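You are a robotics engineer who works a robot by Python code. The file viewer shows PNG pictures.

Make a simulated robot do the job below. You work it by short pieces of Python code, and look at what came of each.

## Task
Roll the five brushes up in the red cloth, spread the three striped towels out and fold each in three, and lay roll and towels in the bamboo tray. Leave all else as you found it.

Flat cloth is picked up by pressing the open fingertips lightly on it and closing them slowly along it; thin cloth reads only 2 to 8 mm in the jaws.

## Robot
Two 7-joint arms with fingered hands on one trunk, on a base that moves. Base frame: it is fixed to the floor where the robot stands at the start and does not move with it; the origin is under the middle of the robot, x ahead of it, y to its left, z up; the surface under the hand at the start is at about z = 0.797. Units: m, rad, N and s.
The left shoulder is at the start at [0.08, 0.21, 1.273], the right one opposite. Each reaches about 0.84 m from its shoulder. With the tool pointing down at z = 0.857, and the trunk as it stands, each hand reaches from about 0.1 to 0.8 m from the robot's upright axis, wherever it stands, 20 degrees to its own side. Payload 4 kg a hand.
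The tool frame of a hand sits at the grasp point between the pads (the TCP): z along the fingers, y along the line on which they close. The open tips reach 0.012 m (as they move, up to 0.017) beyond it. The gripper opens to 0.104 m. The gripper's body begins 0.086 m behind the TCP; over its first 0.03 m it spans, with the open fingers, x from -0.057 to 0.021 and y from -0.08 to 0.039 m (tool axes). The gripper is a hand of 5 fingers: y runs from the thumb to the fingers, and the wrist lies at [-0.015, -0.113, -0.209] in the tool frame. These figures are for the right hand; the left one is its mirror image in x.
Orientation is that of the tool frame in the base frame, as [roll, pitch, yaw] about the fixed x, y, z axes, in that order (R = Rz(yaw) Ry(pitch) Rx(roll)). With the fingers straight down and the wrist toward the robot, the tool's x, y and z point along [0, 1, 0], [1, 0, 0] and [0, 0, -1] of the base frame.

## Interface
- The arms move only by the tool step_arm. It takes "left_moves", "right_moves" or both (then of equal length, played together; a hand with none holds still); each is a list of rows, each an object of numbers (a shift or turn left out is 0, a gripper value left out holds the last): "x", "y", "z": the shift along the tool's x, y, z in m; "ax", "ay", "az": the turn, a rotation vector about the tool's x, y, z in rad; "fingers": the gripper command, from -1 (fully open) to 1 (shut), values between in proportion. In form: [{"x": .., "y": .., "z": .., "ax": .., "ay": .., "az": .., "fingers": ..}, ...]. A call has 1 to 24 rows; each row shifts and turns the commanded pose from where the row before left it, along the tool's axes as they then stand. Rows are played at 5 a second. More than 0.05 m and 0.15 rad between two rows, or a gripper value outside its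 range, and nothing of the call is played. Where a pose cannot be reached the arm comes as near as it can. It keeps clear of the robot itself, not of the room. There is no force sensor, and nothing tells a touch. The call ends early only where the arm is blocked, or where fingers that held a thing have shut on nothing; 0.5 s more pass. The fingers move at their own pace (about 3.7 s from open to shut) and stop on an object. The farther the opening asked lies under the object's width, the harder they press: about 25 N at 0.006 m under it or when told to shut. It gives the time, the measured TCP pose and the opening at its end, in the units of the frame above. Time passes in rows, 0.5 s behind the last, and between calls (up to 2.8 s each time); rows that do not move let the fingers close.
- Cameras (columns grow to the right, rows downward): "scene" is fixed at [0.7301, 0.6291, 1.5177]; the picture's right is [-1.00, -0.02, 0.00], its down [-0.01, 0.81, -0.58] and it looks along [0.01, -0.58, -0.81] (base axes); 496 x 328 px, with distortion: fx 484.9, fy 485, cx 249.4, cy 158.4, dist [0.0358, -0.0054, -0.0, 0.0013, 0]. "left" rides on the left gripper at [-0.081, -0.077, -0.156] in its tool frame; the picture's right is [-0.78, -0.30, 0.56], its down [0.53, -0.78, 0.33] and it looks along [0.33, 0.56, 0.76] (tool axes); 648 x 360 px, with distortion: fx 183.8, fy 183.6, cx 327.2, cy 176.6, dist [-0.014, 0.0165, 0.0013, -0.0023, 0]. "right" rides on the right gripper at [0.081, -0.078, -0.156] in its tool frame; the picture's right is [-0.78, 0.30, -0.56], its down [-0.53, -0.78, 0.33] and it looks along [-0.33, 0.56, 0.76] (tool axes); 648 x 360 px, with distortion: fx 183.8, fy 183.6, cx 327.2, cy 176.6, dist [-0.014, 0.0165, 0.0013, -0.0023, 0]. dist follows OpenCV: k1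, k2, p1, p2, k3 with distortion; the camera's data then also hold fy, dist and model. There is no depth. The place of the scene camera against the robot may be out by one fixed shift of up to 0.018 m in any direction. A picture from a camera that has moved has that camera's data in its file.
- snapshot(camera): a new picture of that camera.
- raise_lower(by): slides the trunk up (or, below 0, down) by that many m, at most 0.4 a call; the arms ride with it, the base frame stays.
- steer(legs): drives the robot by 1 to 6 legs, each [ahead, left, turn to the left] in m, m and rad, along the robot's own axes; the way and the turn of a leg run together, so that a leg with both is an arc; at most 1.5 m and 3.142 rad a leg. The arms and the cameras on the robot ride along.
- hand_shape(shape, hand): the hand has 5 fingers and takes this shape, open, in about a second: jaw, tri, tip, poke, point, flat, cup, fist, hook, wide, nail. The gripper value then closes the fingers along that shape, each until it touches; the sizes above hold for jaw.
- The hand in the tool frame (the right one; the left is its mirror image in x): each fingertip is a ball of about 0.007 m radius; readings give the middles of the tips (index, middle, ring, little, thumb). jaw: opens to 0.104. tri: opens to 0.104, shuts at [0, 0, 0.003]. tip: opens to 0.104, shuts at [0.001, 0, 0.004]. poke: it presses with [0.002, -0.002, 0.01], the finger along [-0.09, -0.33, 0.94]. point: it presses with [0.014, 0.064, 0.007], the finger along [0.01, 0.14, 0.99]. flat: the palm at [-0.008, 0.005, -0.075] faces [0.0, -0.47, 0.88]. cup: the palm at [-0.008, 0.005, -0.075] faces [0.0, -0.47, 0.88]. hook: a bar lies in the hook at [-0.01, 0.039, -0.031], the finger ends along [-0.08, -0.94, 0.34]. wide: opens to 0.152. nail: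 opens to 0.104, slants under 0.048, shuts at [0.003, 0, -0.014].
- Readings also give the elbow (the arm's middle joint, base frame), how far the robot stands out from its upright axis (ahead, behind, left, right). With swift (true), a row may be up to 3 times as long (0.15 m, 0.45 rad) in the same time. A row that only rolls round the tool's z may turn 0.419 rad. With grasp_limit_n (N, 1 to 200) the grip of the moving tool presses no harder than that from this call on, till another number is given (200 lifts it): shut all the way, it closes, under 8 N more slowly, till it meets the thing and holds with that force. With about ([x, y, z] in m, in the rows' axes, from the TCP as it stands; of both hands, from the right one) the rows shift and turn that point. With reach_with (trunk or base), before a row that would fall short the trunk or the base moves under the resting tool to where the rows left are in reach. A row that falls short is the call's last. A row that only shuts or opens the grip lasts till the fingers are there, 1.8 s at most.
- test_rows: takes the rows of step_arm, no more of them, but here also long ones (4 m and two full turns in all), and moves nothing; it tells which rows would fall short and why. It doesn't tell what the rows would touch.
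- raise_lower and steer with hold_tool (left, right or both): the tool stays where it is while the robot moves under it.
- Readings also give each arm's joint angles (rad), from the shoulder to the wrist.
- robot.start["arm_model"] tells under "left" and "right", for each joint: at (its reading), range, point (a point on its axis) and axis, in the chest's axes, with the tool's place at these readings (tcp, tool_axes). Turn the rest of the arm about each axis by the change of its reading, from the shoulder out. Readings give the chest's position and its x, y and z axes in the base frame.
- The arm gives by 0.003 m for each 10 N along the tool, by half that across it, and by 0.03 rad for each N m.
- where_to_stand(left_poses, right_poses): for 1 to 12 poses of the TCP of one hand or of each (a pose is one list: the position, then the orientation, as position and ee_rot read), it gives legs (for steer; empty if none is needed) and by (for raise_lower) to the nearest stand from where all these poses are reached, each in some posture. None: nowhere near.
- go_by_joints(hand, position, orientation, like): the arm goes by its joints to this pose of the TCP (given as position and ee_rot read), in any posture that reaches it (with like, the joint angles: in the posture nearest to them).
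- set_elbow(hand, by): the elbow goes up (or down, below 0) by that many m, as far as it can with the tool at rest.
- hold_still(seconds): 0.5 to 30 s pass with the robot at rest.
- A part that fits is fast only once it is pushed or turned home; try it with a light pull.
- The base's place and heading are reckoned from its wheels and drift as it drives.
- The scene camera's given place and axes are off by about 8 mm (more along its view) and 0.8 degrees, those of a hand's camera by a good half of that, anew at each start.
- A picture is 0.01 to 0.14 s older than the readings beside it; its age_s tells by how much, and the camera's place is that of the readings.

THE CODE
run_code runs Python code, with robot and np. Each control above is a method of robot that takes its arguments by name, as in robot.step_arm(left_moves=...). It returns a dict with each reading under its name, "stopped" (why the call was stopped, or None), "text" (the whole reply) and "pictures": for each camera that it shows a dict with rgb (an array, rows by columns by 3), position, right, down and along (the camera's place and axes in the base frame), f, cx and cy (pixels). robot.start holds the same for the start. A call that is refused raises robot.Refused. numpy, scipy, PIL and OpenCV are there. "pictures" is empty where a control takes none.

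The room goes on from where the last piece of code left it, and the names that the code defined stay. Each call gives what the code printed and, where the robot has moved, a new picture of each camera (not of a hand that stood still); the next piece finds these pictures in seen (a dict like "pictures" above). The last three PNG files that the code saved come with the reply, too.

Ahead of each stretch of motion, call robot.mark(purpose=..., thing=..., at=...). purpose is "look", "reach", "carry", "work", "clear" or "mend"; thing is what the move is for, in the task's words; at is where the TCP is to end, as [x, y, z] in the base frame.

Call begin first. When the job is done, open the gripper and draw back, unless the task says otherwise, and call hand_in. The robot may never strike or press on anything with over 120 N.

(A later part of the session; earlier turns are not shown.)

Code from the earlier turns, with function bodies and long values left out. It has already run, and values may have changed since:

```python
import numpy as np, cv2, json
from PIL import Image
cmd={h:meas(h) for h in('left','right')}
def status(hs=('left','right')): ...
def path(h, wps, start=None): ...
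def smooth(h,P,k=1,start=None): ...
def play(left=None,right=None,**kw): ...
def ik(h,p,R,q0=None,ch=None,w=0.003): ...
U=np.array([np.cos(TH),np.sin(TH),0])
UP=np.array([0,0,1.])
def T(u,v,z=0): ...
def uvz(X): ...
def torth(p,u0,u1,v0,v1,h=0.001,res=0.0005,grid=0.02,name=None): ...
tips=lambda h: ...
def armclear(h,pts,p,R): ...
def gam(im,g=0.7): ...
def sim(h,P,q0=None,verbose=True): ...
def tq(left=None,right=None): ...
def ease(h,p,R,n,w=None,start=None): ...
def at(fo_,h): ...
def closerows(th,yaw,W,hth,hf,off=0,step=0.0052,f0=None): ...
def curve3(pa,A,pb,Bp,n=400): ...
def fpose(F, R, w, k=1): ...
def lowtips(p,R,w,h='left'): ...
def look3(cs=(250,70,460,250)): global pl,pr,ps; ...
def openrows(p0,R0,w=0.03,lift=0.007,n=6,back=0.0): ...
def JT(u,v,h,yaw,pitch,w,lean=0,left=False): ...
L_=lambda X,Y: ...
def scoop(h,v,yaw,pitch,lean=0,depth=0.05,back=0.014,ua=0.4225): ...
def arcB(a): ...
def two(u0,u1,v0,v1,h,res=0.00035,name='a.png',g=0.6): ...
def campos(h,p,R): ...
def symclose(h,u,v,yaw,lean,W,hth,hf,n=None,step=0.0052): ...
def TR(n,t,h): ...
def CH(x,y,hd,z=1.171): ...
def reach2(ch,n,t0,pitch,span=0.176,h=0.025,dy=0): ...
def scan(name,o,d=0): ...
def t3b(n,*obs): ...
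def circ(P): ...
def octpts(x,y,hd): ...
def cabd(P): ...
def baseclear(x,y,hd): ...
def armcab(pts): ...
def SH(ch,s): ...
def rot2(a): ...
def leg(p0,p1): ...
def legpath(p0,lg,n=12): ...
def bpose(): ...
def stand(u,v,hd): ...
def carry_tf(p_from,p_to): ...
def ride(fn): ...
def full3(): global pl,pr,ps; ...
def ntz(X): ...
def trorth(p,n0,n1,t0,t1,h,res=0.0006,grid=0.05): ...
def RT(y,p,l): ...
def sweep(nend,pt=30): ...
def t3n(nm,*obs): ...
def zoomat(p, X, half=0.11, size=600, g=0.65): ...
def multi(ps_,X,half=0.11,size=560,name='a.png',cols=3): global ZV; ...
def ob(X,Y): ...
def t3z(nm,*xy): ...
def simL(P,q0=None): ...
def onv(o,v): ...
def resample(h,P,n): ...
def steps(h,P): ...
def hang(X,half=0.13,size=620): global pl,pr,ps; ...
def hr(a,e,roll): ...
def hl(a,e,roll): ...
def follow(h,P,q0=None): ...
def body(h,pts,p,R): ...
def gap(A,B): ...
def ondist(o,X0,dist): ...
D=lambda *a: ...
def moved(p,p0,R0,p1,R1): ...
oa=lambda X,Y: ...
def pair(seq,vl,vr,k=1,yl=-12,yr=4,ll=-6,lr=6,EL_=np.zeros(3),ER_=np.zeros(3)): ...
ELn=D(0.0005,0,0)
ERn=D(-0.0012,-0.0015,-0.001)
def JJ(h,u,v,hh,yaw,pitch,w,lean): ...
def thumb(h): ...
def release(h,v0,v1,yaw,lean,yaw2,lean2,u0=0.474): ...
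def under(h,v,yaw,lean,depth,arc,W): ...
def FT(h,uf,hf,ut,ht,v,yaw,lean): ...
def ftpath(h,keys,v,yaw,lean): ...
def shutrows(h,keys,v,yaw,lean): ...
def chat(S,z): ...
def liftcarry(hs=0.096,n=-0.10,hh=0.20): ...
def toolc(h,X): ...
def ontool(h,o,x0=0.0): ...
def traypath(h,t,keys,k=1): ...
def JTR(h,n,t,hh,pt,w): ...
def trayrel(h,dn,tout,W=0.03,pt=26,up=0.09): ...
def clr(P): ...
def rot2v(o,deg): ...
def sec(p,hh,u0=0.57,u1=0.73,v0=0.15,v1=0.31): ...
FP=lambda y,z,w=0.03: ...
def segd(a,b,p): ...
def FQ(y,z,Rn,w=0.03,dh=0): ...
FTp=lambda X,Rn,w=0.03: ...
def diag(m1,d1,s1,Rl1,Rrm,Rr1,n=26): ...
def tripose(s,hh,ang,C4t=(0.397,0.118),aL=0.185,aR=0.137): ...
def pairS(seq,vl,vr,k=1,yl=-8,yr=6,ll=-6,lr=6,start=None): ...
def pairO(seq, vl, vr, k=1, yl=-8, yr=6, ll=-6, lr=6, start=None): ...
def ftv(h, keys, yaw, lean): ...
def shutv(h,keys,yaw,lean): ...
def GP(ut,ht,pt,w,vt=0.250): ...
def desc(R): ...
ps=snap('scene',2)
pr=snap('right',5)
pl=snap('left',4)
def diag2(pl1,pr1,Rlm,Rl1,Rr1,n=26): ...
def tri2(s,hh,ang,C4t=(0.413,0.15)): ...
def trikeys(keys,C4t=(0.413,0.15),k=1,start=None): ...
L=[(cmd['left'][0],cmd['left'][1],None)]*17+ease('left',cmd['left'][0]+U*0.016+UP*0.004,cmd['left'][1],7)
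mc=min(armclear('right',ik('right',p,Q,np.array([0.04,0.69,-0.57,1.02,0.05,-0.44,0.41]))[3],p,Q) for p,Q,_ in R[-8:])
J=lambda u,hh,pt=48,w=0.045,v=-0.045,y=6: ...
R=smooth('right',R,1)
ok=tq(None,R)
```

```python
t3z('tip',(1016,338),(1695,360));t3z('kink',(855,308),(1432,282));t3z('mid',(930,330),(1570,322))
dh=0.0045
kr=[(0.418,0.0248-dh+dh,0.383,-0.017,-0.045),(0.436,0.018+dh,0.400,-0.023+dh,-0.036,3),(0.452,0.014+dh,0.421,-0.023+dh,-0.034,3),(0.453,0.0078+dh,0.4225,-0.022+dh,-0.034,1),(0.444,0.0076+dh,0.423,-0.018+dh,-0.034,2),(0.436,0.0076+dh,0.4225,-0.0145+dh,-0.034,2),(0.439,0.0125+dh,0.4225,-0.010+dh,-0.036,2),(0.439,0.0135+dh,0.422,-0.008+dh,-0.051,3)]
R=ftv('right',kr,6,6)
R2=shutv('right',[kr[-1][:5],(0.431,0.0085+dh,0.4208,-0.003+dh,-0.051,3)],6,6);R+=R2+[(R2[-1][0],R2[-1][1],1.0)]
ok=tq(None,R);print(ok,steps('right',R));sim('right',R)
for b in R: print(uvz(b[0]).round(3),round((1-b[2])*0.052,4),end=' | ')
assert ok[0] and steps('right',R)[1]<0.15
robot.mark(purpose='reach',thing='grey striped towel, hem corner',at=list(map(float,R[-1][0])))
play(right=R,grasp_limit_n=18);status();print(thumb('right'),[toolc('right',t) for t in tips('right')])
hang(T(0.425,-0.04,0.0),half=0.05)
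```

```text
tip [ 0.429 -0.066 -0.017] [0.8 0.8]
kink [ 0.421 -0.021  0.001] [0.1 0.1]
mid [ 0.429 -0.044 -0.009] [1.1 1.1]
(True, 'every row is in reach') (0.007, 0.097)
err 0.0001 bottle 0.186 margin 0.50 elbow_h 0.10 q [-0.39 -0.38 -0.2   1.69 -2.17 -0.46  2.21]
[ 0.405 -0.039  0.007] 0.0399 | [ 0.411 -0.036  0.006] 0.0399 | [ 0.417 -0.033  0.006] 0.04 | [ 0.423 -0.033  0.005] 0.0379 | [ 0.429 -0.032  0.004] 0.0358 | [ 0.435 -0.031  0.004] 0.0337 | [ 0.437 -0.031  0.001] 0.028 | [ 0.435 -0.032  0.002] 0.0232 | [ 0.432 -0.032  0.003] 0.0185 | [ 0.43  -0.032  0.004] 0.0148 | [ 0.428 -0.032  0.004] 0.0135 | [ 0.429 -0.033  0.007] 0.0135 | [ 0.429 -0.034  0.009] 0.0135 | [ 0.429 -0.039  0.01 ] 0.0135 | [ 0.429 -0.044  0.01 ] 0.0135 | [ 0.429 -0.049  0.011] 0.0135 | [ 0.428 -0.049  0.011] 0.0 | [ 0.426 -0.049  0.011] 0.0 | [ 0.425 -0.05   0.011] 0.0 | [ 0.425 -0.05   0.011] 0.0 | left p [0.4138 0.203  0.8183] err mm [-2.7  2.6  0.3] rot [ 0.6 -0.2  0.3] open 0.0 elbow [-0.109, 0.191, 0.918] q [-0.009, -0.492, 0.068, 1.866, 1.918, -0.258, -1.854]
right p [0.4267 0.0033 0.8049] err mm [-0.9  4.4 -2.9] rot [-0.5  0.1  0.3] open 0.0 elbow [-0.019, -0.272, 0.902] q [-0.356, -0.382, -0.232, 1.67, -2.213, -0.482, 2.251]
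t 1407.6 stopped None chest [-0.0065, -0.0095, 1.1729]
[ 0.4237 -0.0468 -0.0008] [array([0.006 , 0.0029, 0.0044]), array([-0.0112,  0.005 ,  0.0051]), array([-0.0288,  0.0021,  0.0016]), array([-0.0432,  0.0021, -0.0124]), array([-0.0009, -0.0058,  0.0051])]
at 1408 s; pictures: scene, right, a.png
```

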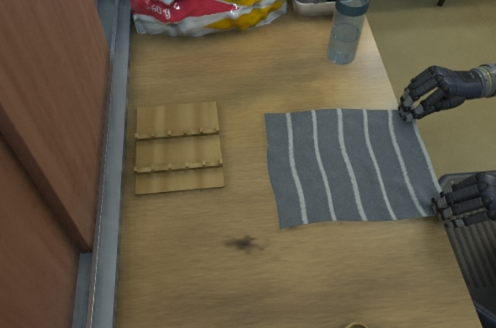

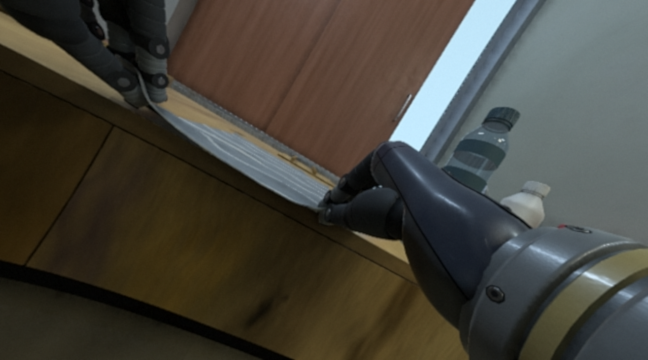

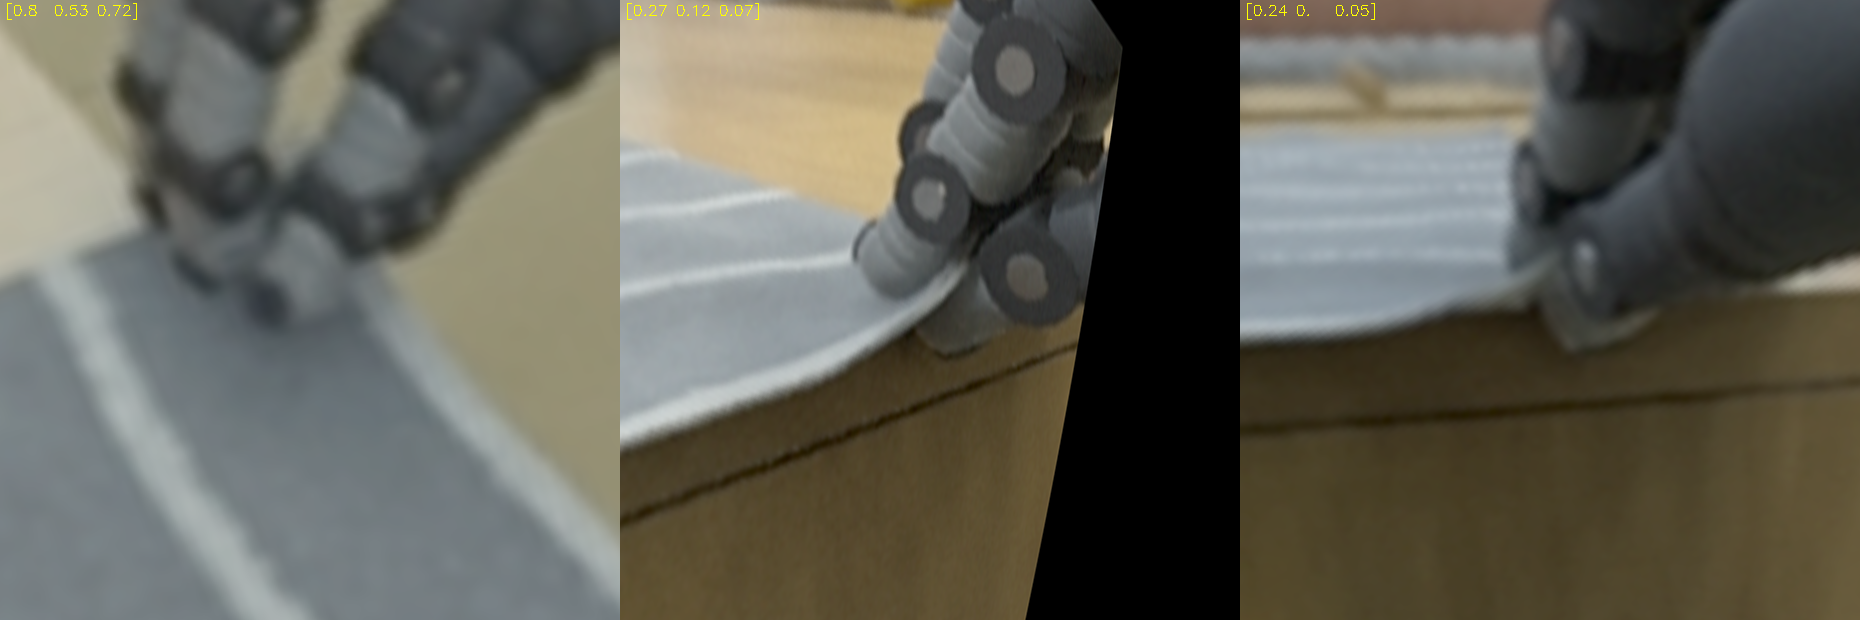

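```python
VLg,VRg=0.151,-0.0505
sA=[(0.418,0.05,44,2,0.003,0.002),(0.405,0.12,34,4,0.001,0.0),(0.403,0.213,23,5,0.0,0.0)]
L,R=pairO(sA,VLg,VRg,yl=-7,yr=6);ok=tq(L,R);print(ok,steps('left',L),steps('right',R));sim('right',R);simL(L);assert ok[0]
robot.mark(purpose='work',thing='fold the grey striped towel in three',at=list(map(float,L[-1][0])))
play(left=L,right=R,grasp_limit_n=18);status()
look3((280,0,496,260));torth(ps,0.38,0.62,-0.14,0.24,res=0.0005,grid=0.02,name='b.png');None
```

```text
(True, 'every row is in reach') (0.019, 0.044) (0.02, 0.071)
err 0.0001 bottle 0.184 margin 0.21 elbow_h 0.08 q [-0.42  0.32 -0.24  2.35 -0.34 -1.67  0.37]
L err 0.0001 cab 0.213 margin 0.07 elbow [0.11 0.22 0.08] [ 0.36  0.22 -0.3   2.49  0.27 -1.65  0.05]
left p [0.3826 0.1982 1.0095] err mm [-0.2  2.6 -0.5] rot [ 0.4 -0.1 -0. ] open 0.0 elbow [0.09, 0.227, 0.876] q [0.255, 0.215, -0.18, 2.501, 0.274, -1.672, 0.024]
right p [0.406  0.0002 1.0054] err mm [-1.1  3.1 -5.6] rot [-0.2  0.2  0.2] open 0.0 elbow [0.168, -0.196, 0.882] q [-0.213, 0.305, -0.489, 2.36, -0.333, -1.667, 0.457]
t 1411.4 stopped None chest [-0.0053, -0.0092, 1.1731]
at 1412 s; pictures: scene, right, left, a.png, c.png, b.png
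```

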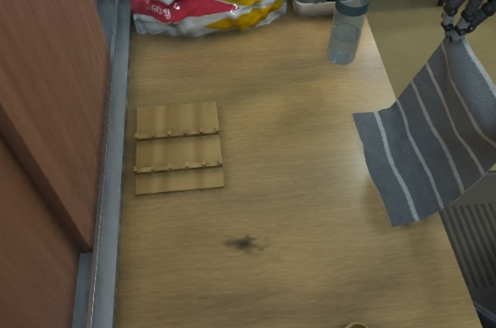

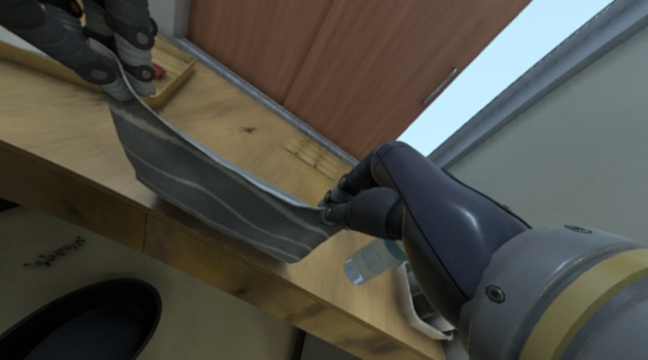

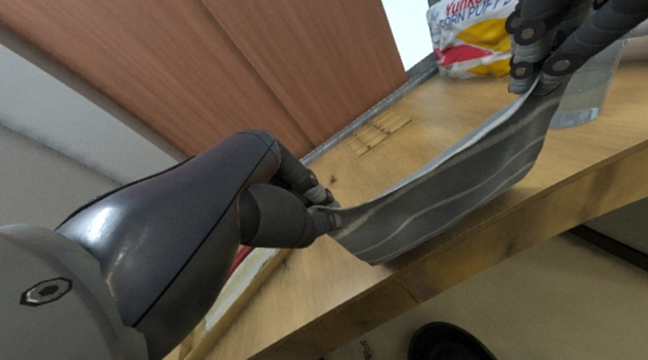

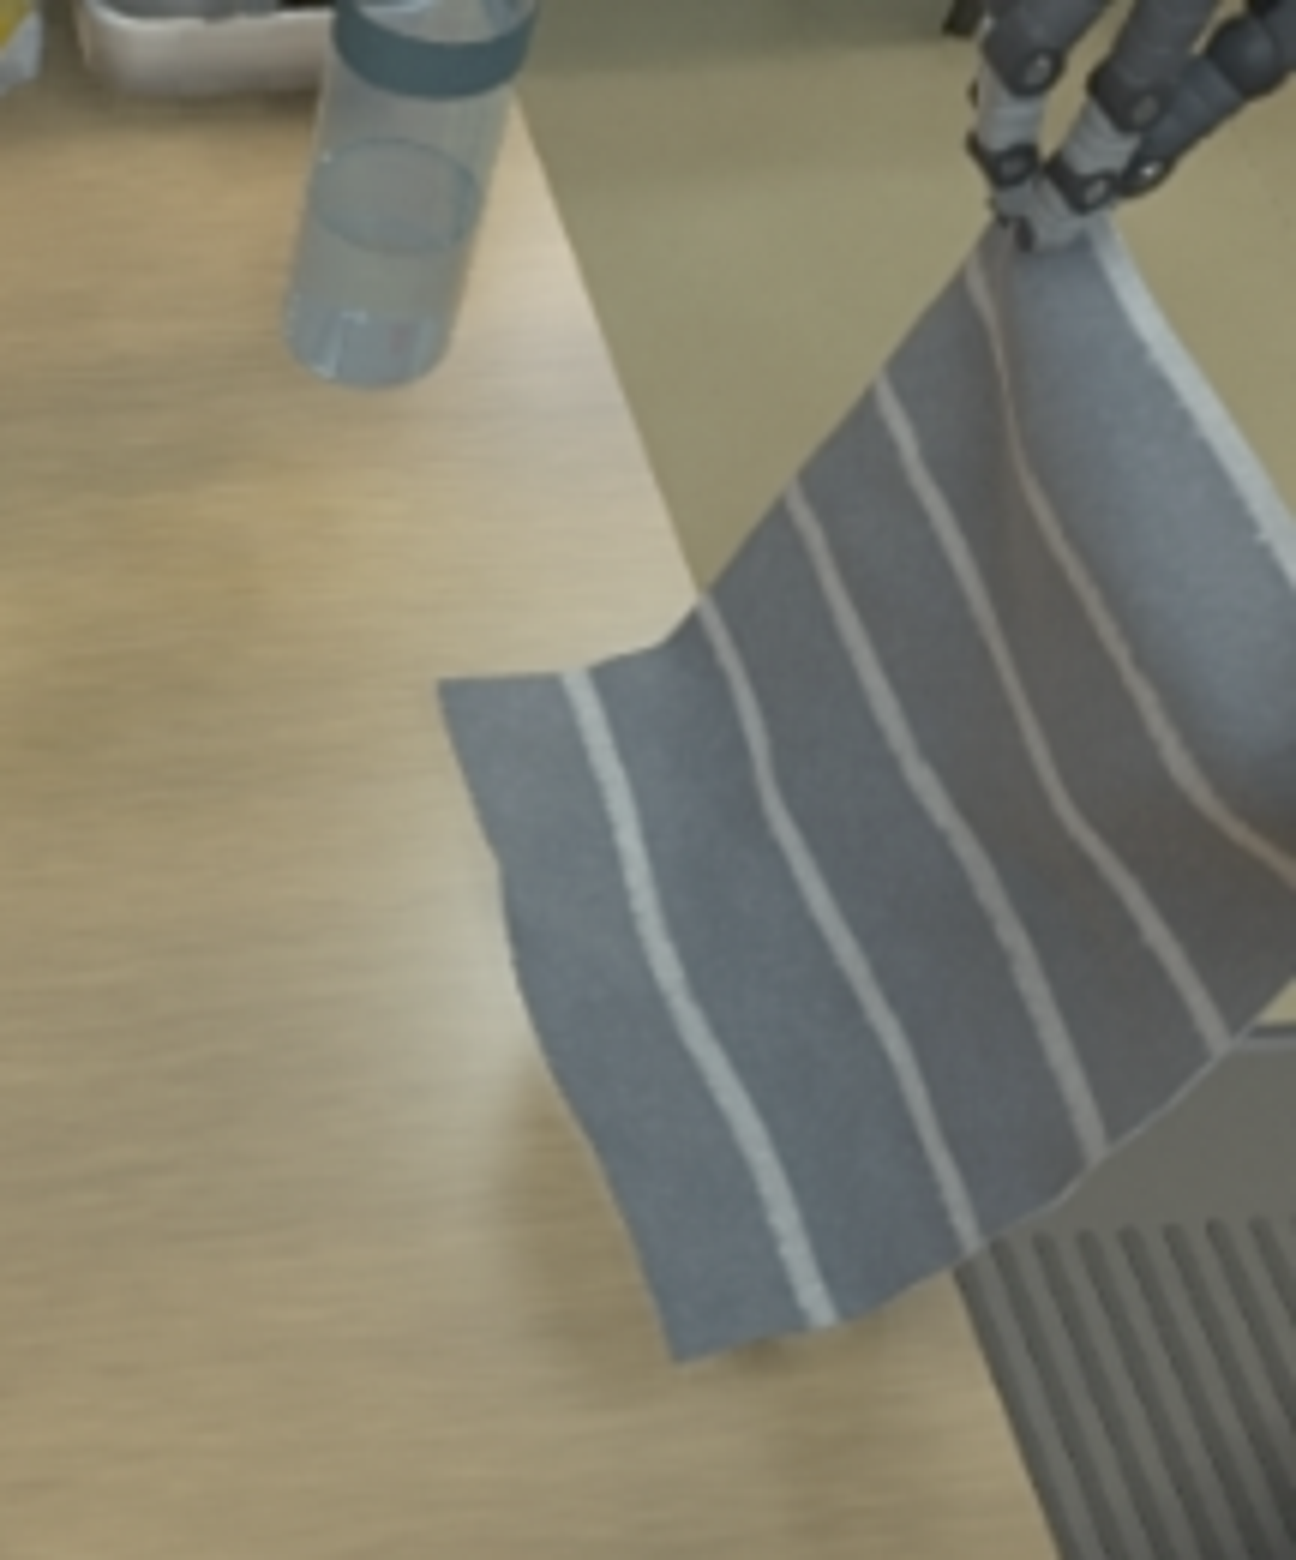

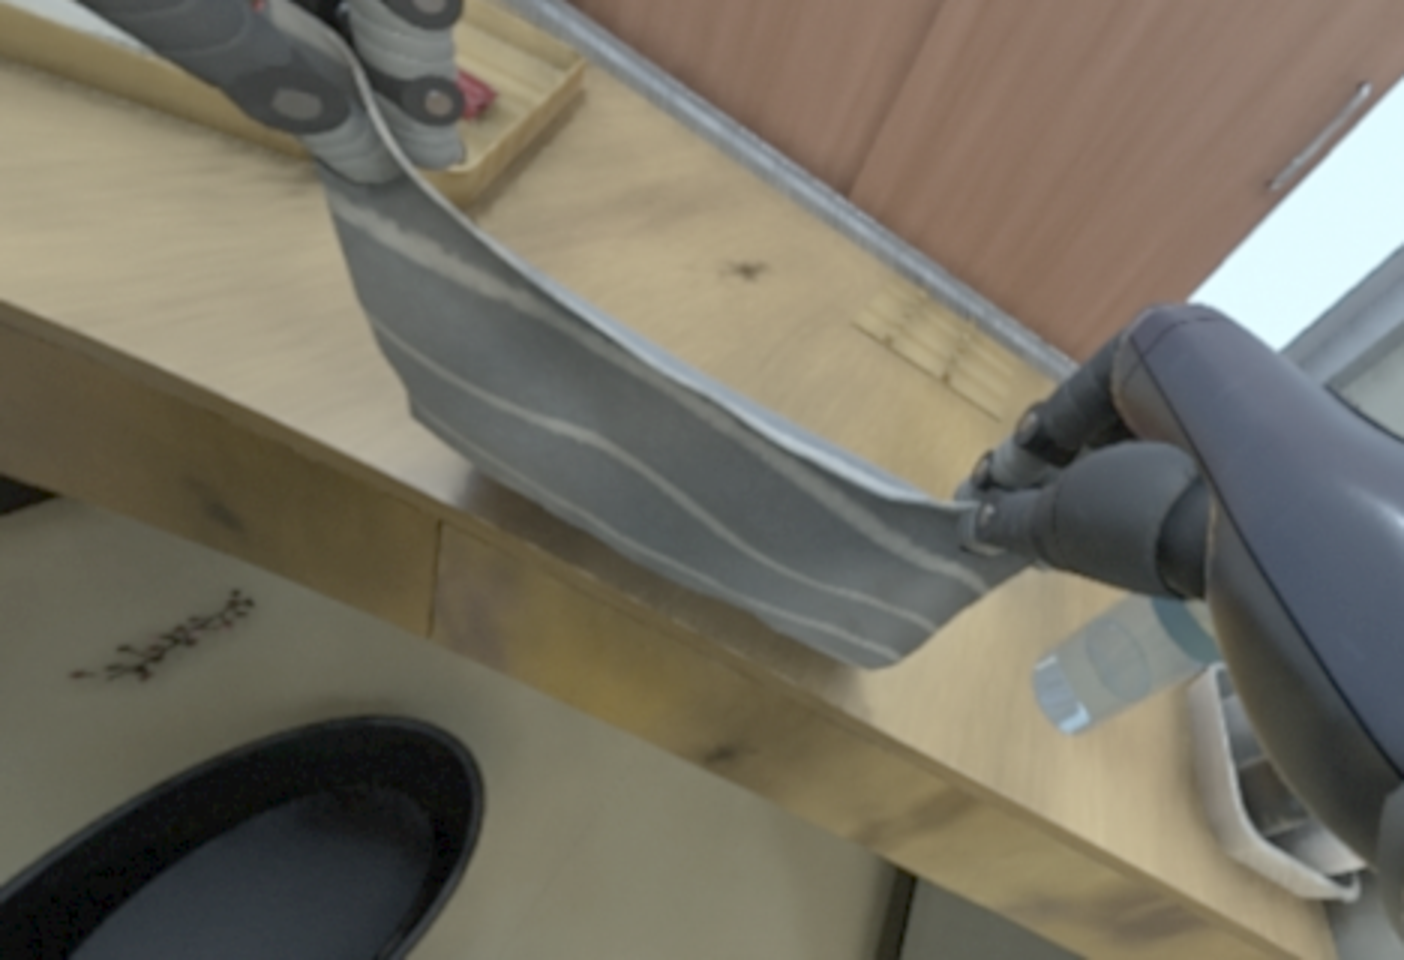

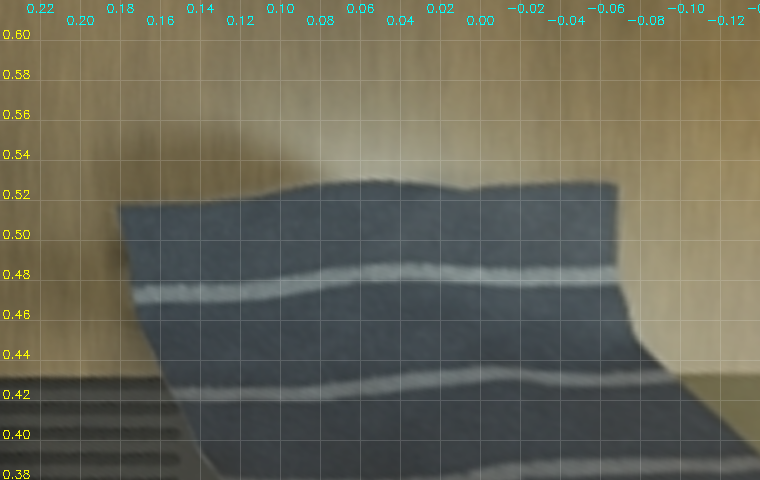

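```python
sB=[(0.403,0.226,23,1,0.0,-0.007),(0.404,0.226,23,1,0.0,-0.007),(0.410,0.210,22,1,0.0,-0.009),(0.427,0.201,21,2,0,-0.009),(0.458,0.178,18,3,0.0,-0.009),(0.488,0.150,15,3,0.0,-0.009),(0.514,0.122,14,3,0.0,-0.009)]
L,R=pairO(sB,VLg,VRg,k=0,yl=-7,yr=6);ok=tq(L,R);print(ok,steps('left',L),steps('right',R));sim('right',R);simL(L);assert ok[0]
robot.mark(purpose='work',thing='fold the grey striped towel in three',at=list(map(float,L[-1][0])))
play(left=L,right=R,grasp_limit_n=18);status()
look3((300,40,496,260))
ims=[gam(torth(p,0.38,0.57,-0.12,0.21,h=0.008,res=0.0004,grid=0.02),0.7) for p in(ps,pl,pr)]
Image.fromarray(np.vstack(ims)).save('b.png')
```

```text
(True, 'every row is in reach') (0.019, 0.017) (0.017, 0.017)
err 0.0000 bottle 0.110 margin 0.21 elbow_h 0.09 q [-0.1   0.4  -0.36  1.87 -0.08 -1.38  0.38]
L err 0.0000 cab 0.213 margin 0.07 elbow [0.14 0.22 0.08] [ 0.21  0.29 -0.21  1.96  0.23 -1.36 -0.02]
left p [0.4918 0.2101 0.9087] err mm [-1.3  1.9 -1.3] rot [0.6 0.  0.2] open 0.0 elbow [0.112, 0.232, 0.88] q [0.211, 0.29, -0.202, 1.969, 0.23, -1.377, -0.028]
right p [0.516  0.0125 0.9149] err mm [-1.4  2.9 -5.1] rot [-0.5  0.3  0.2] open 0.0 elbow [0.1871, -0.198, 0.887] q [-0.103, 0.374, -0.36, 1.887, -0.094, -1.358, 0.394]
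t 1419.2 stopped None chest [-0.0046, -0.0091, 1.1731]
at 1420 s; pictures: scene, right, left, a.png, c.png, b.png
```

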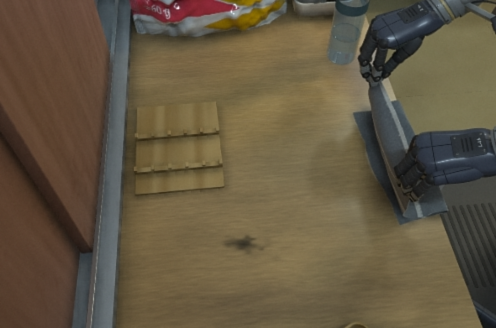

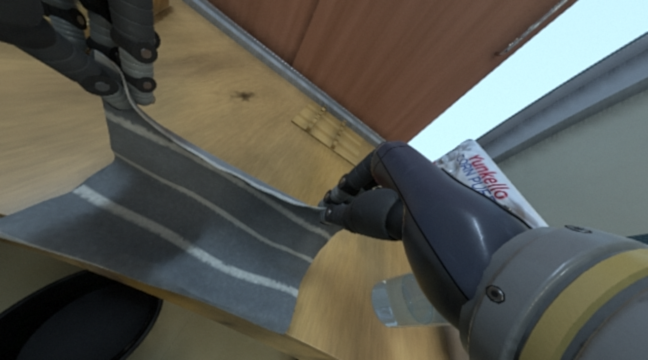

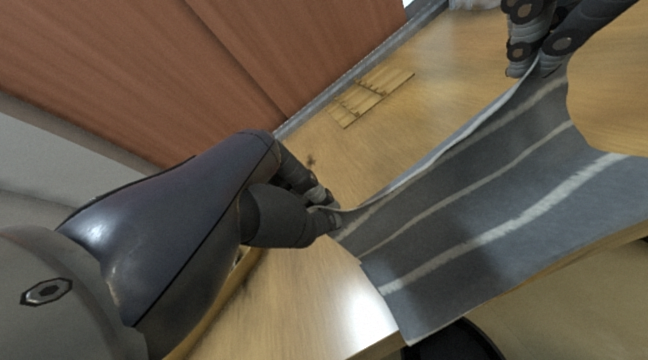

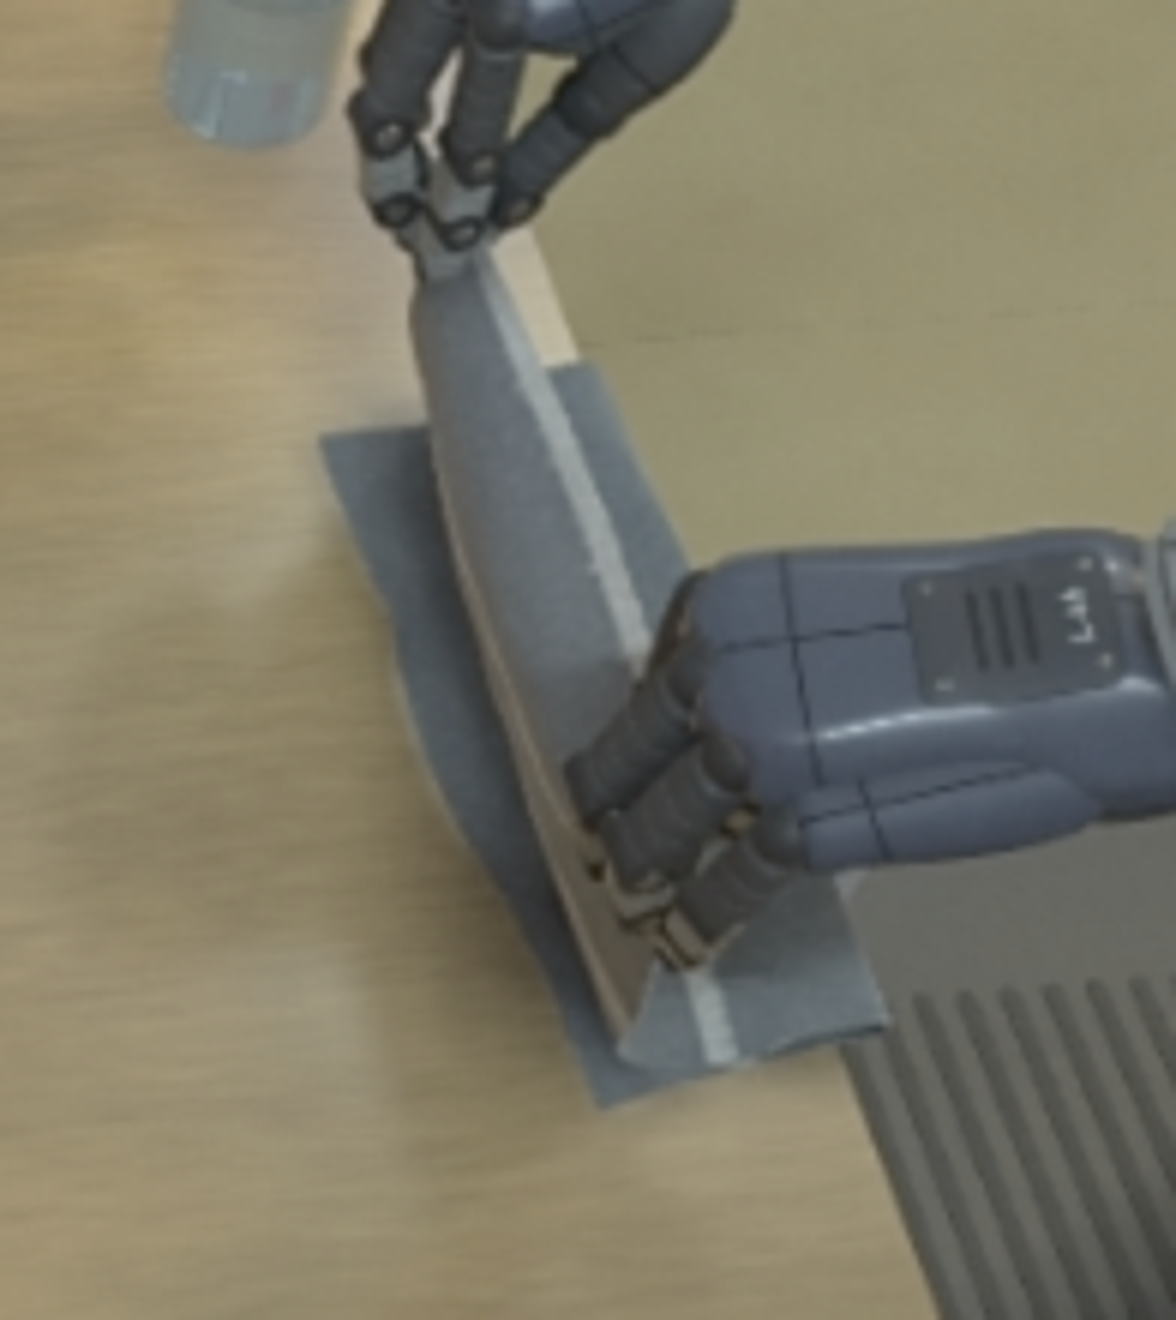

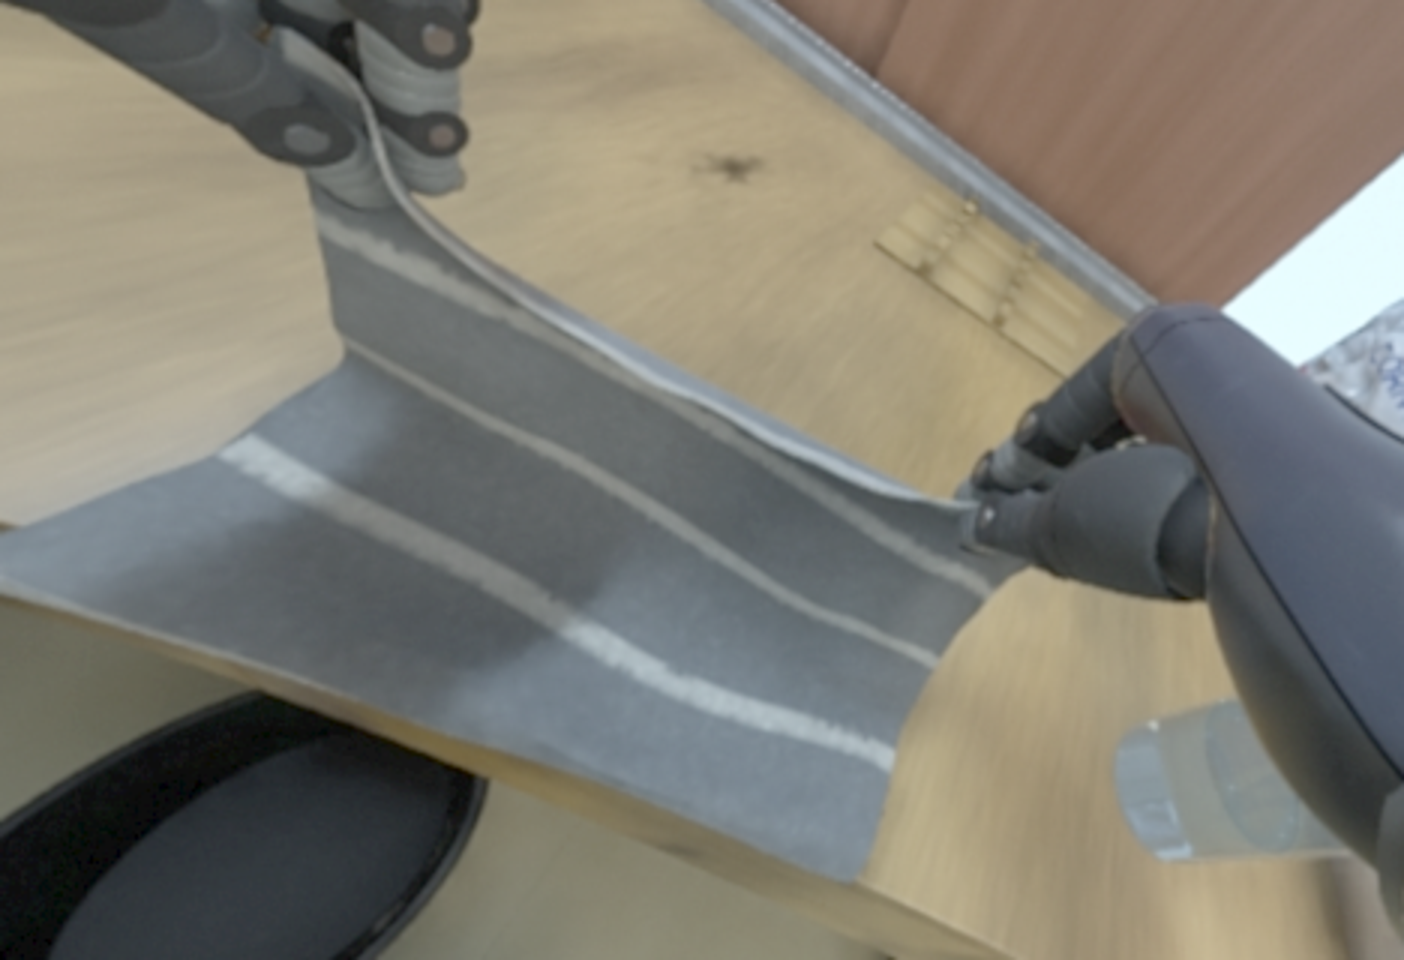

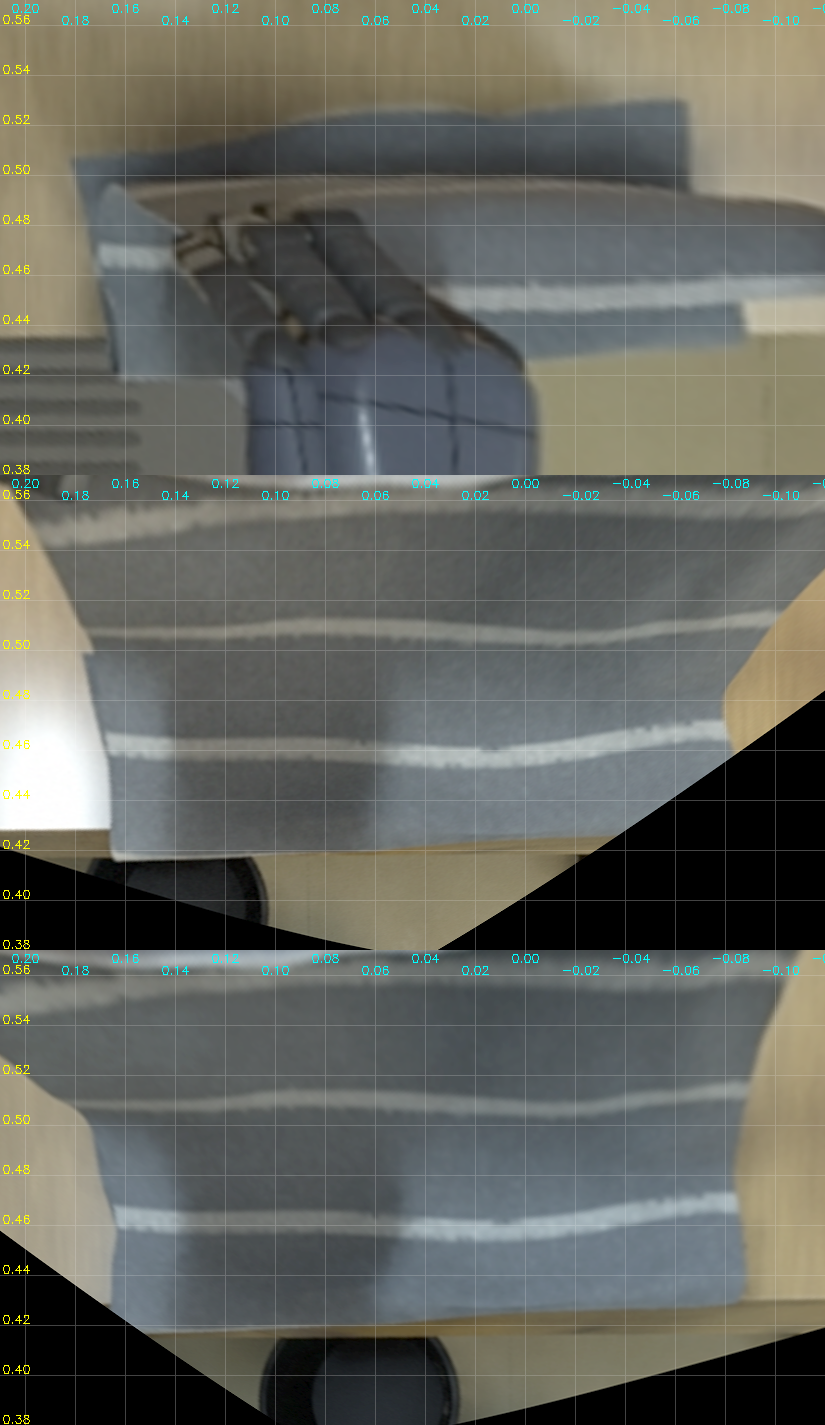

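```python
sC=[(0.531,0.109,15,2,-0.003,-0.009),(0.535,0.095,19,2,-0.005,-0.009),(0.522,0.083,27,2,-0.005,-0.008),(0.497,0.068,35,2,-0.005,-0.006),(0.469,0.050,42,3,-0.005,-0.005),(0.452,0.036,45,2,-0.005,-0.004),(0.445,0.031,45,1,-0.005,-0.004)]
L,R=pairO(sC,VLg,VRg,k=1,yl=-7,yr=6);ok=tq(L,R);print(ok,steps('left',L),steps('right',R));sim('right',R);simL(L);assert ok[0]
robot.mark(purpose='work',thing='fold the grey striped towel in three',at=list(map(float,L[-1][0])))
play(left=L,right=R,grasp_limit_n=18);status()
look3((320,70,496,250))
for h in('left','right'): print(h,thumb(h),[uvz(t+(ELn if h=='left' else ERn)).round(4) for t in tips(h)[:2]])
```

```text
(True, 'every row is in reach') (0.013, 0.07) (0.014, 0.07)
err 0.0001 bottle 0.104 margin 0.67 elbow_h 0.08 q [ 0.45 -0.47 -0.68  1.82 -1.2  -0.02  0.98]
L err 0.0001 cab 0.213 margin 0.60 elbow [-0.08  0.2   0.12] [-0.01 -0.47  0.07  1.89  1.63 -0.25 -1.56]
left p [0.4171 0.202  0.8246] err mm [-2.5  2.2  0.6] rot [0.4 0.1 0.2] open 0.0 elbow [-0.104, 0.19, 0.916] q [-0.005, -0.476, 0.072, 1.902, 1.581, -0.264, -1.515]
right p [0.4476 0.0056 0.8238] err mm [-1.3  3.8 -5.2] rot [-0.4  0.2  0.3] open 0.0 elbow [-0.033, -0.219, 0.901] q [0.112, -0.38, -0.51, 1.796, -1.642, -0.194, 1.562]
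t 1426.9 stopped None chest [-0.0062, -0.0093, 1.173]
left [0.4345 0.1545 0.0185] [array([0.4406, 0.149 , 0.0266]), array([0.4449, 0.1647, 0.0254])]
right [ 0.4446 -0.0478  0.0204] [array([ 0.45  , -0.0413,  0.0267]), array([ 0.4529, -0.0558,  0.0247])]
at 1428 s; pictures: scene, right, left, a.png, b.png, c.png
```

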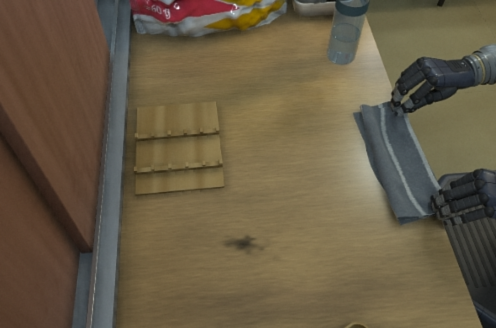

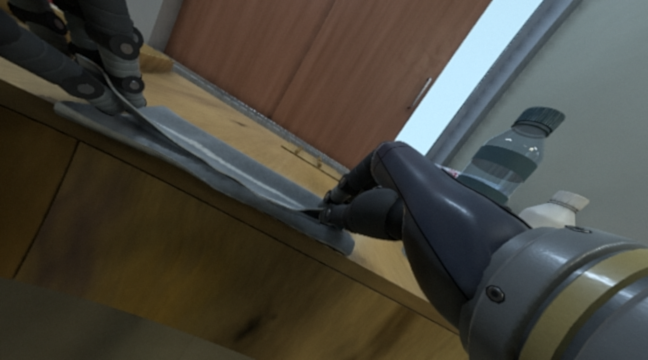

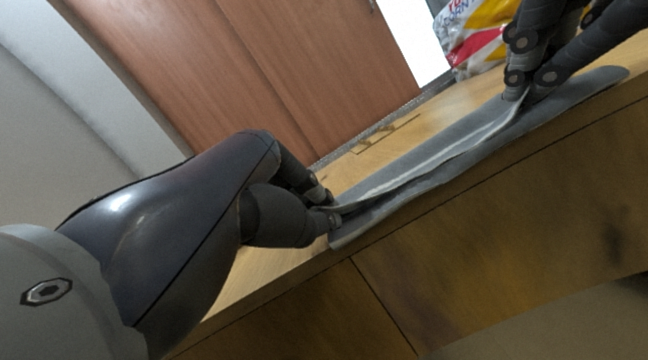

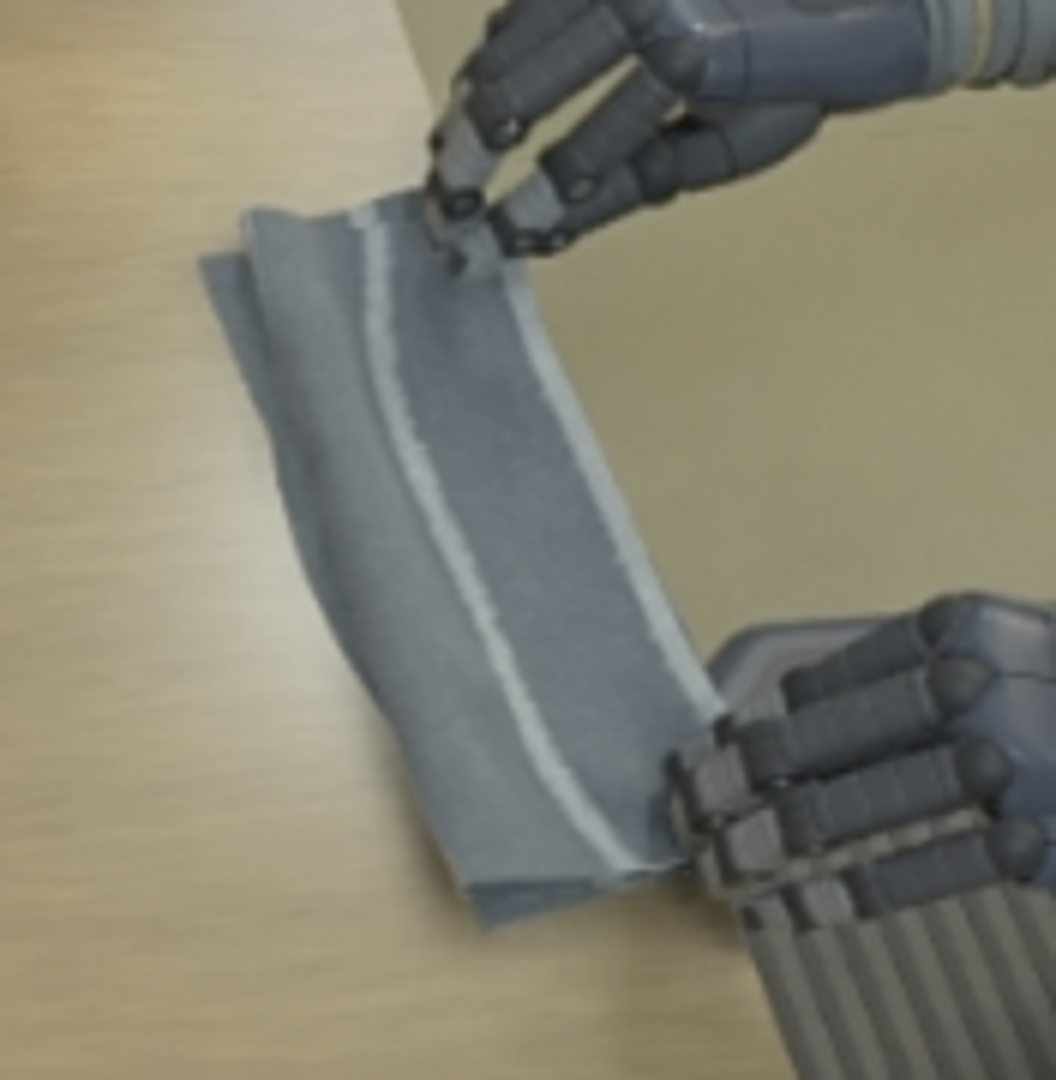

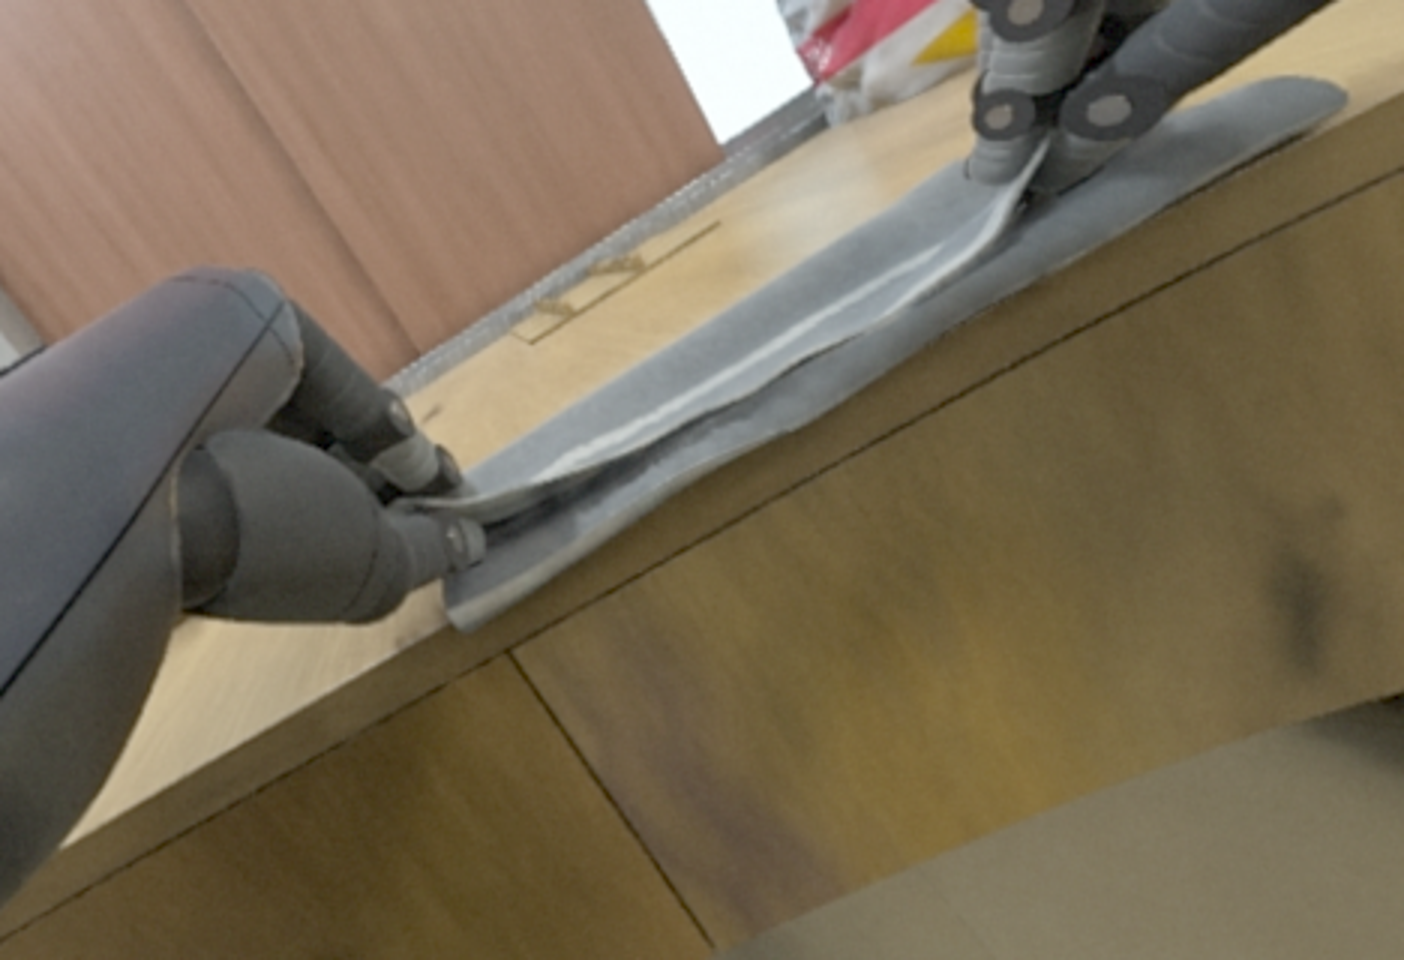

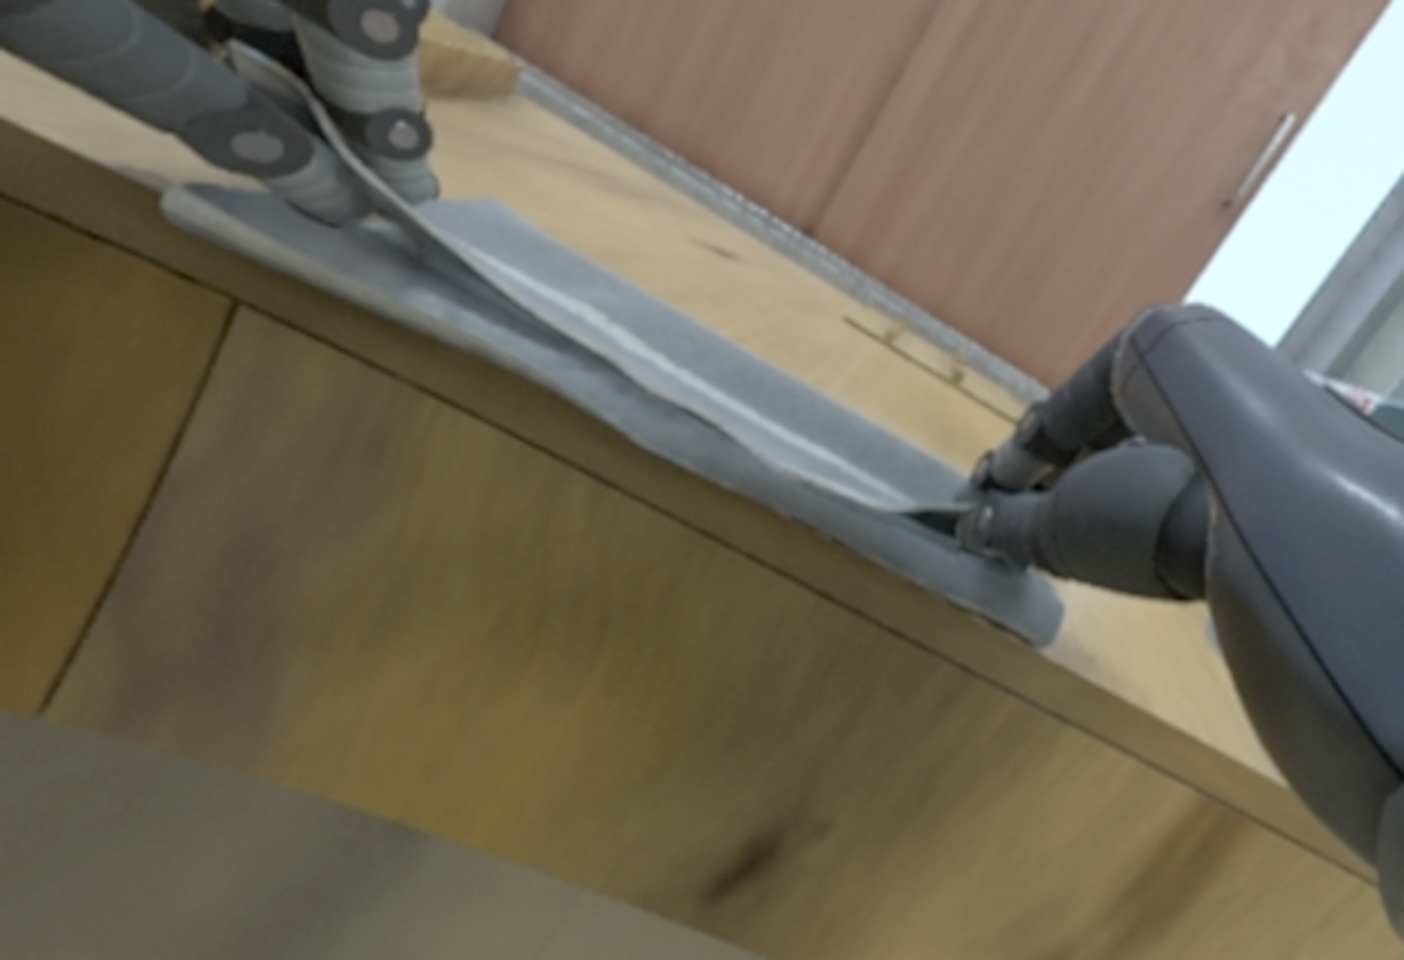

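```python
L,R=pairO([(0.437,0.030,45,2,-0.005,-0.004)],VLg,VRg,k=0,yl=-7,yr=6)
kl=[(0.438,0.030,0.427,0.019,0.151),(0.439,0.030,0.418,0.018,0.151,2),(0.440,0.031,0.407,0.017,0.150,2),(0.440,0.032,0.397,0.013,0.148,2),(0.440,0.031,0.395,0.002,0.144,2),(0.441,0.029,0.397,-0.008,0.141,2)]
kr=[(0.443,0.034,0.432,0.023,-0.0505),(0.444,0.034,0.423,0.022,-0.0505,2),(0.445,0.035,0.412,0.021,-0.051,2),(0.445,0.036,0.402,0.017,-0.052,2),(0.446,0.035,0.401,0.006,-0.053,2),(0.447,0.033,0.403,-0.004,-0.054,2)]
L+=ftv('left',kl,-6,-6);R+=ftv('right',kr,6,6)
ok=tq(L,R);print(ok,steps('left',L),steps('right',R));assert ok[0] and max(steps('left',L)[1],steps('right',R)[1])<0.15
robot.mark(purpose='clear',thing='grey striped towel',at=list(map(float,L[-1][0])))
play(left=L,right=R,grasp_limit_n=18);status()
look3((320,70,496,250));torth(ps,0.38,0.57,-0.12,0.21,h=0.01,res=0.0003,grid=0.02,name='a.png');None
```

```text
(True, 'every row is in reach') (0.004, 0.113) (0.004, 0.113)
left p [0.3954 0.1884 0.8105] err mm [-2.7  2.9  0. ] rot [0.4 0.3 0.2] open 0.0432 elbow [-0.125, 0.227, 0.929] q [-0.234, -0.559, 0.12, 1.943, 1.201, -0.066, -1.075]
right p [0.4259 0.0019 0.8099] err mm [-1.3  4.3 -5.6] rot [-0.3  0.5  0.1] open 0.0432 elbow [-0.054, -0.211, 0.912] q [0.168, -0.461, -0.529, 1.834, -1.405, -0.157, 1.288]
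t 1433.9 stopped None chest [-0.0062, -0.0097, 1.1725]
at 1434 s; pictures: scene, right, left, b.png, c.png, a.png
```

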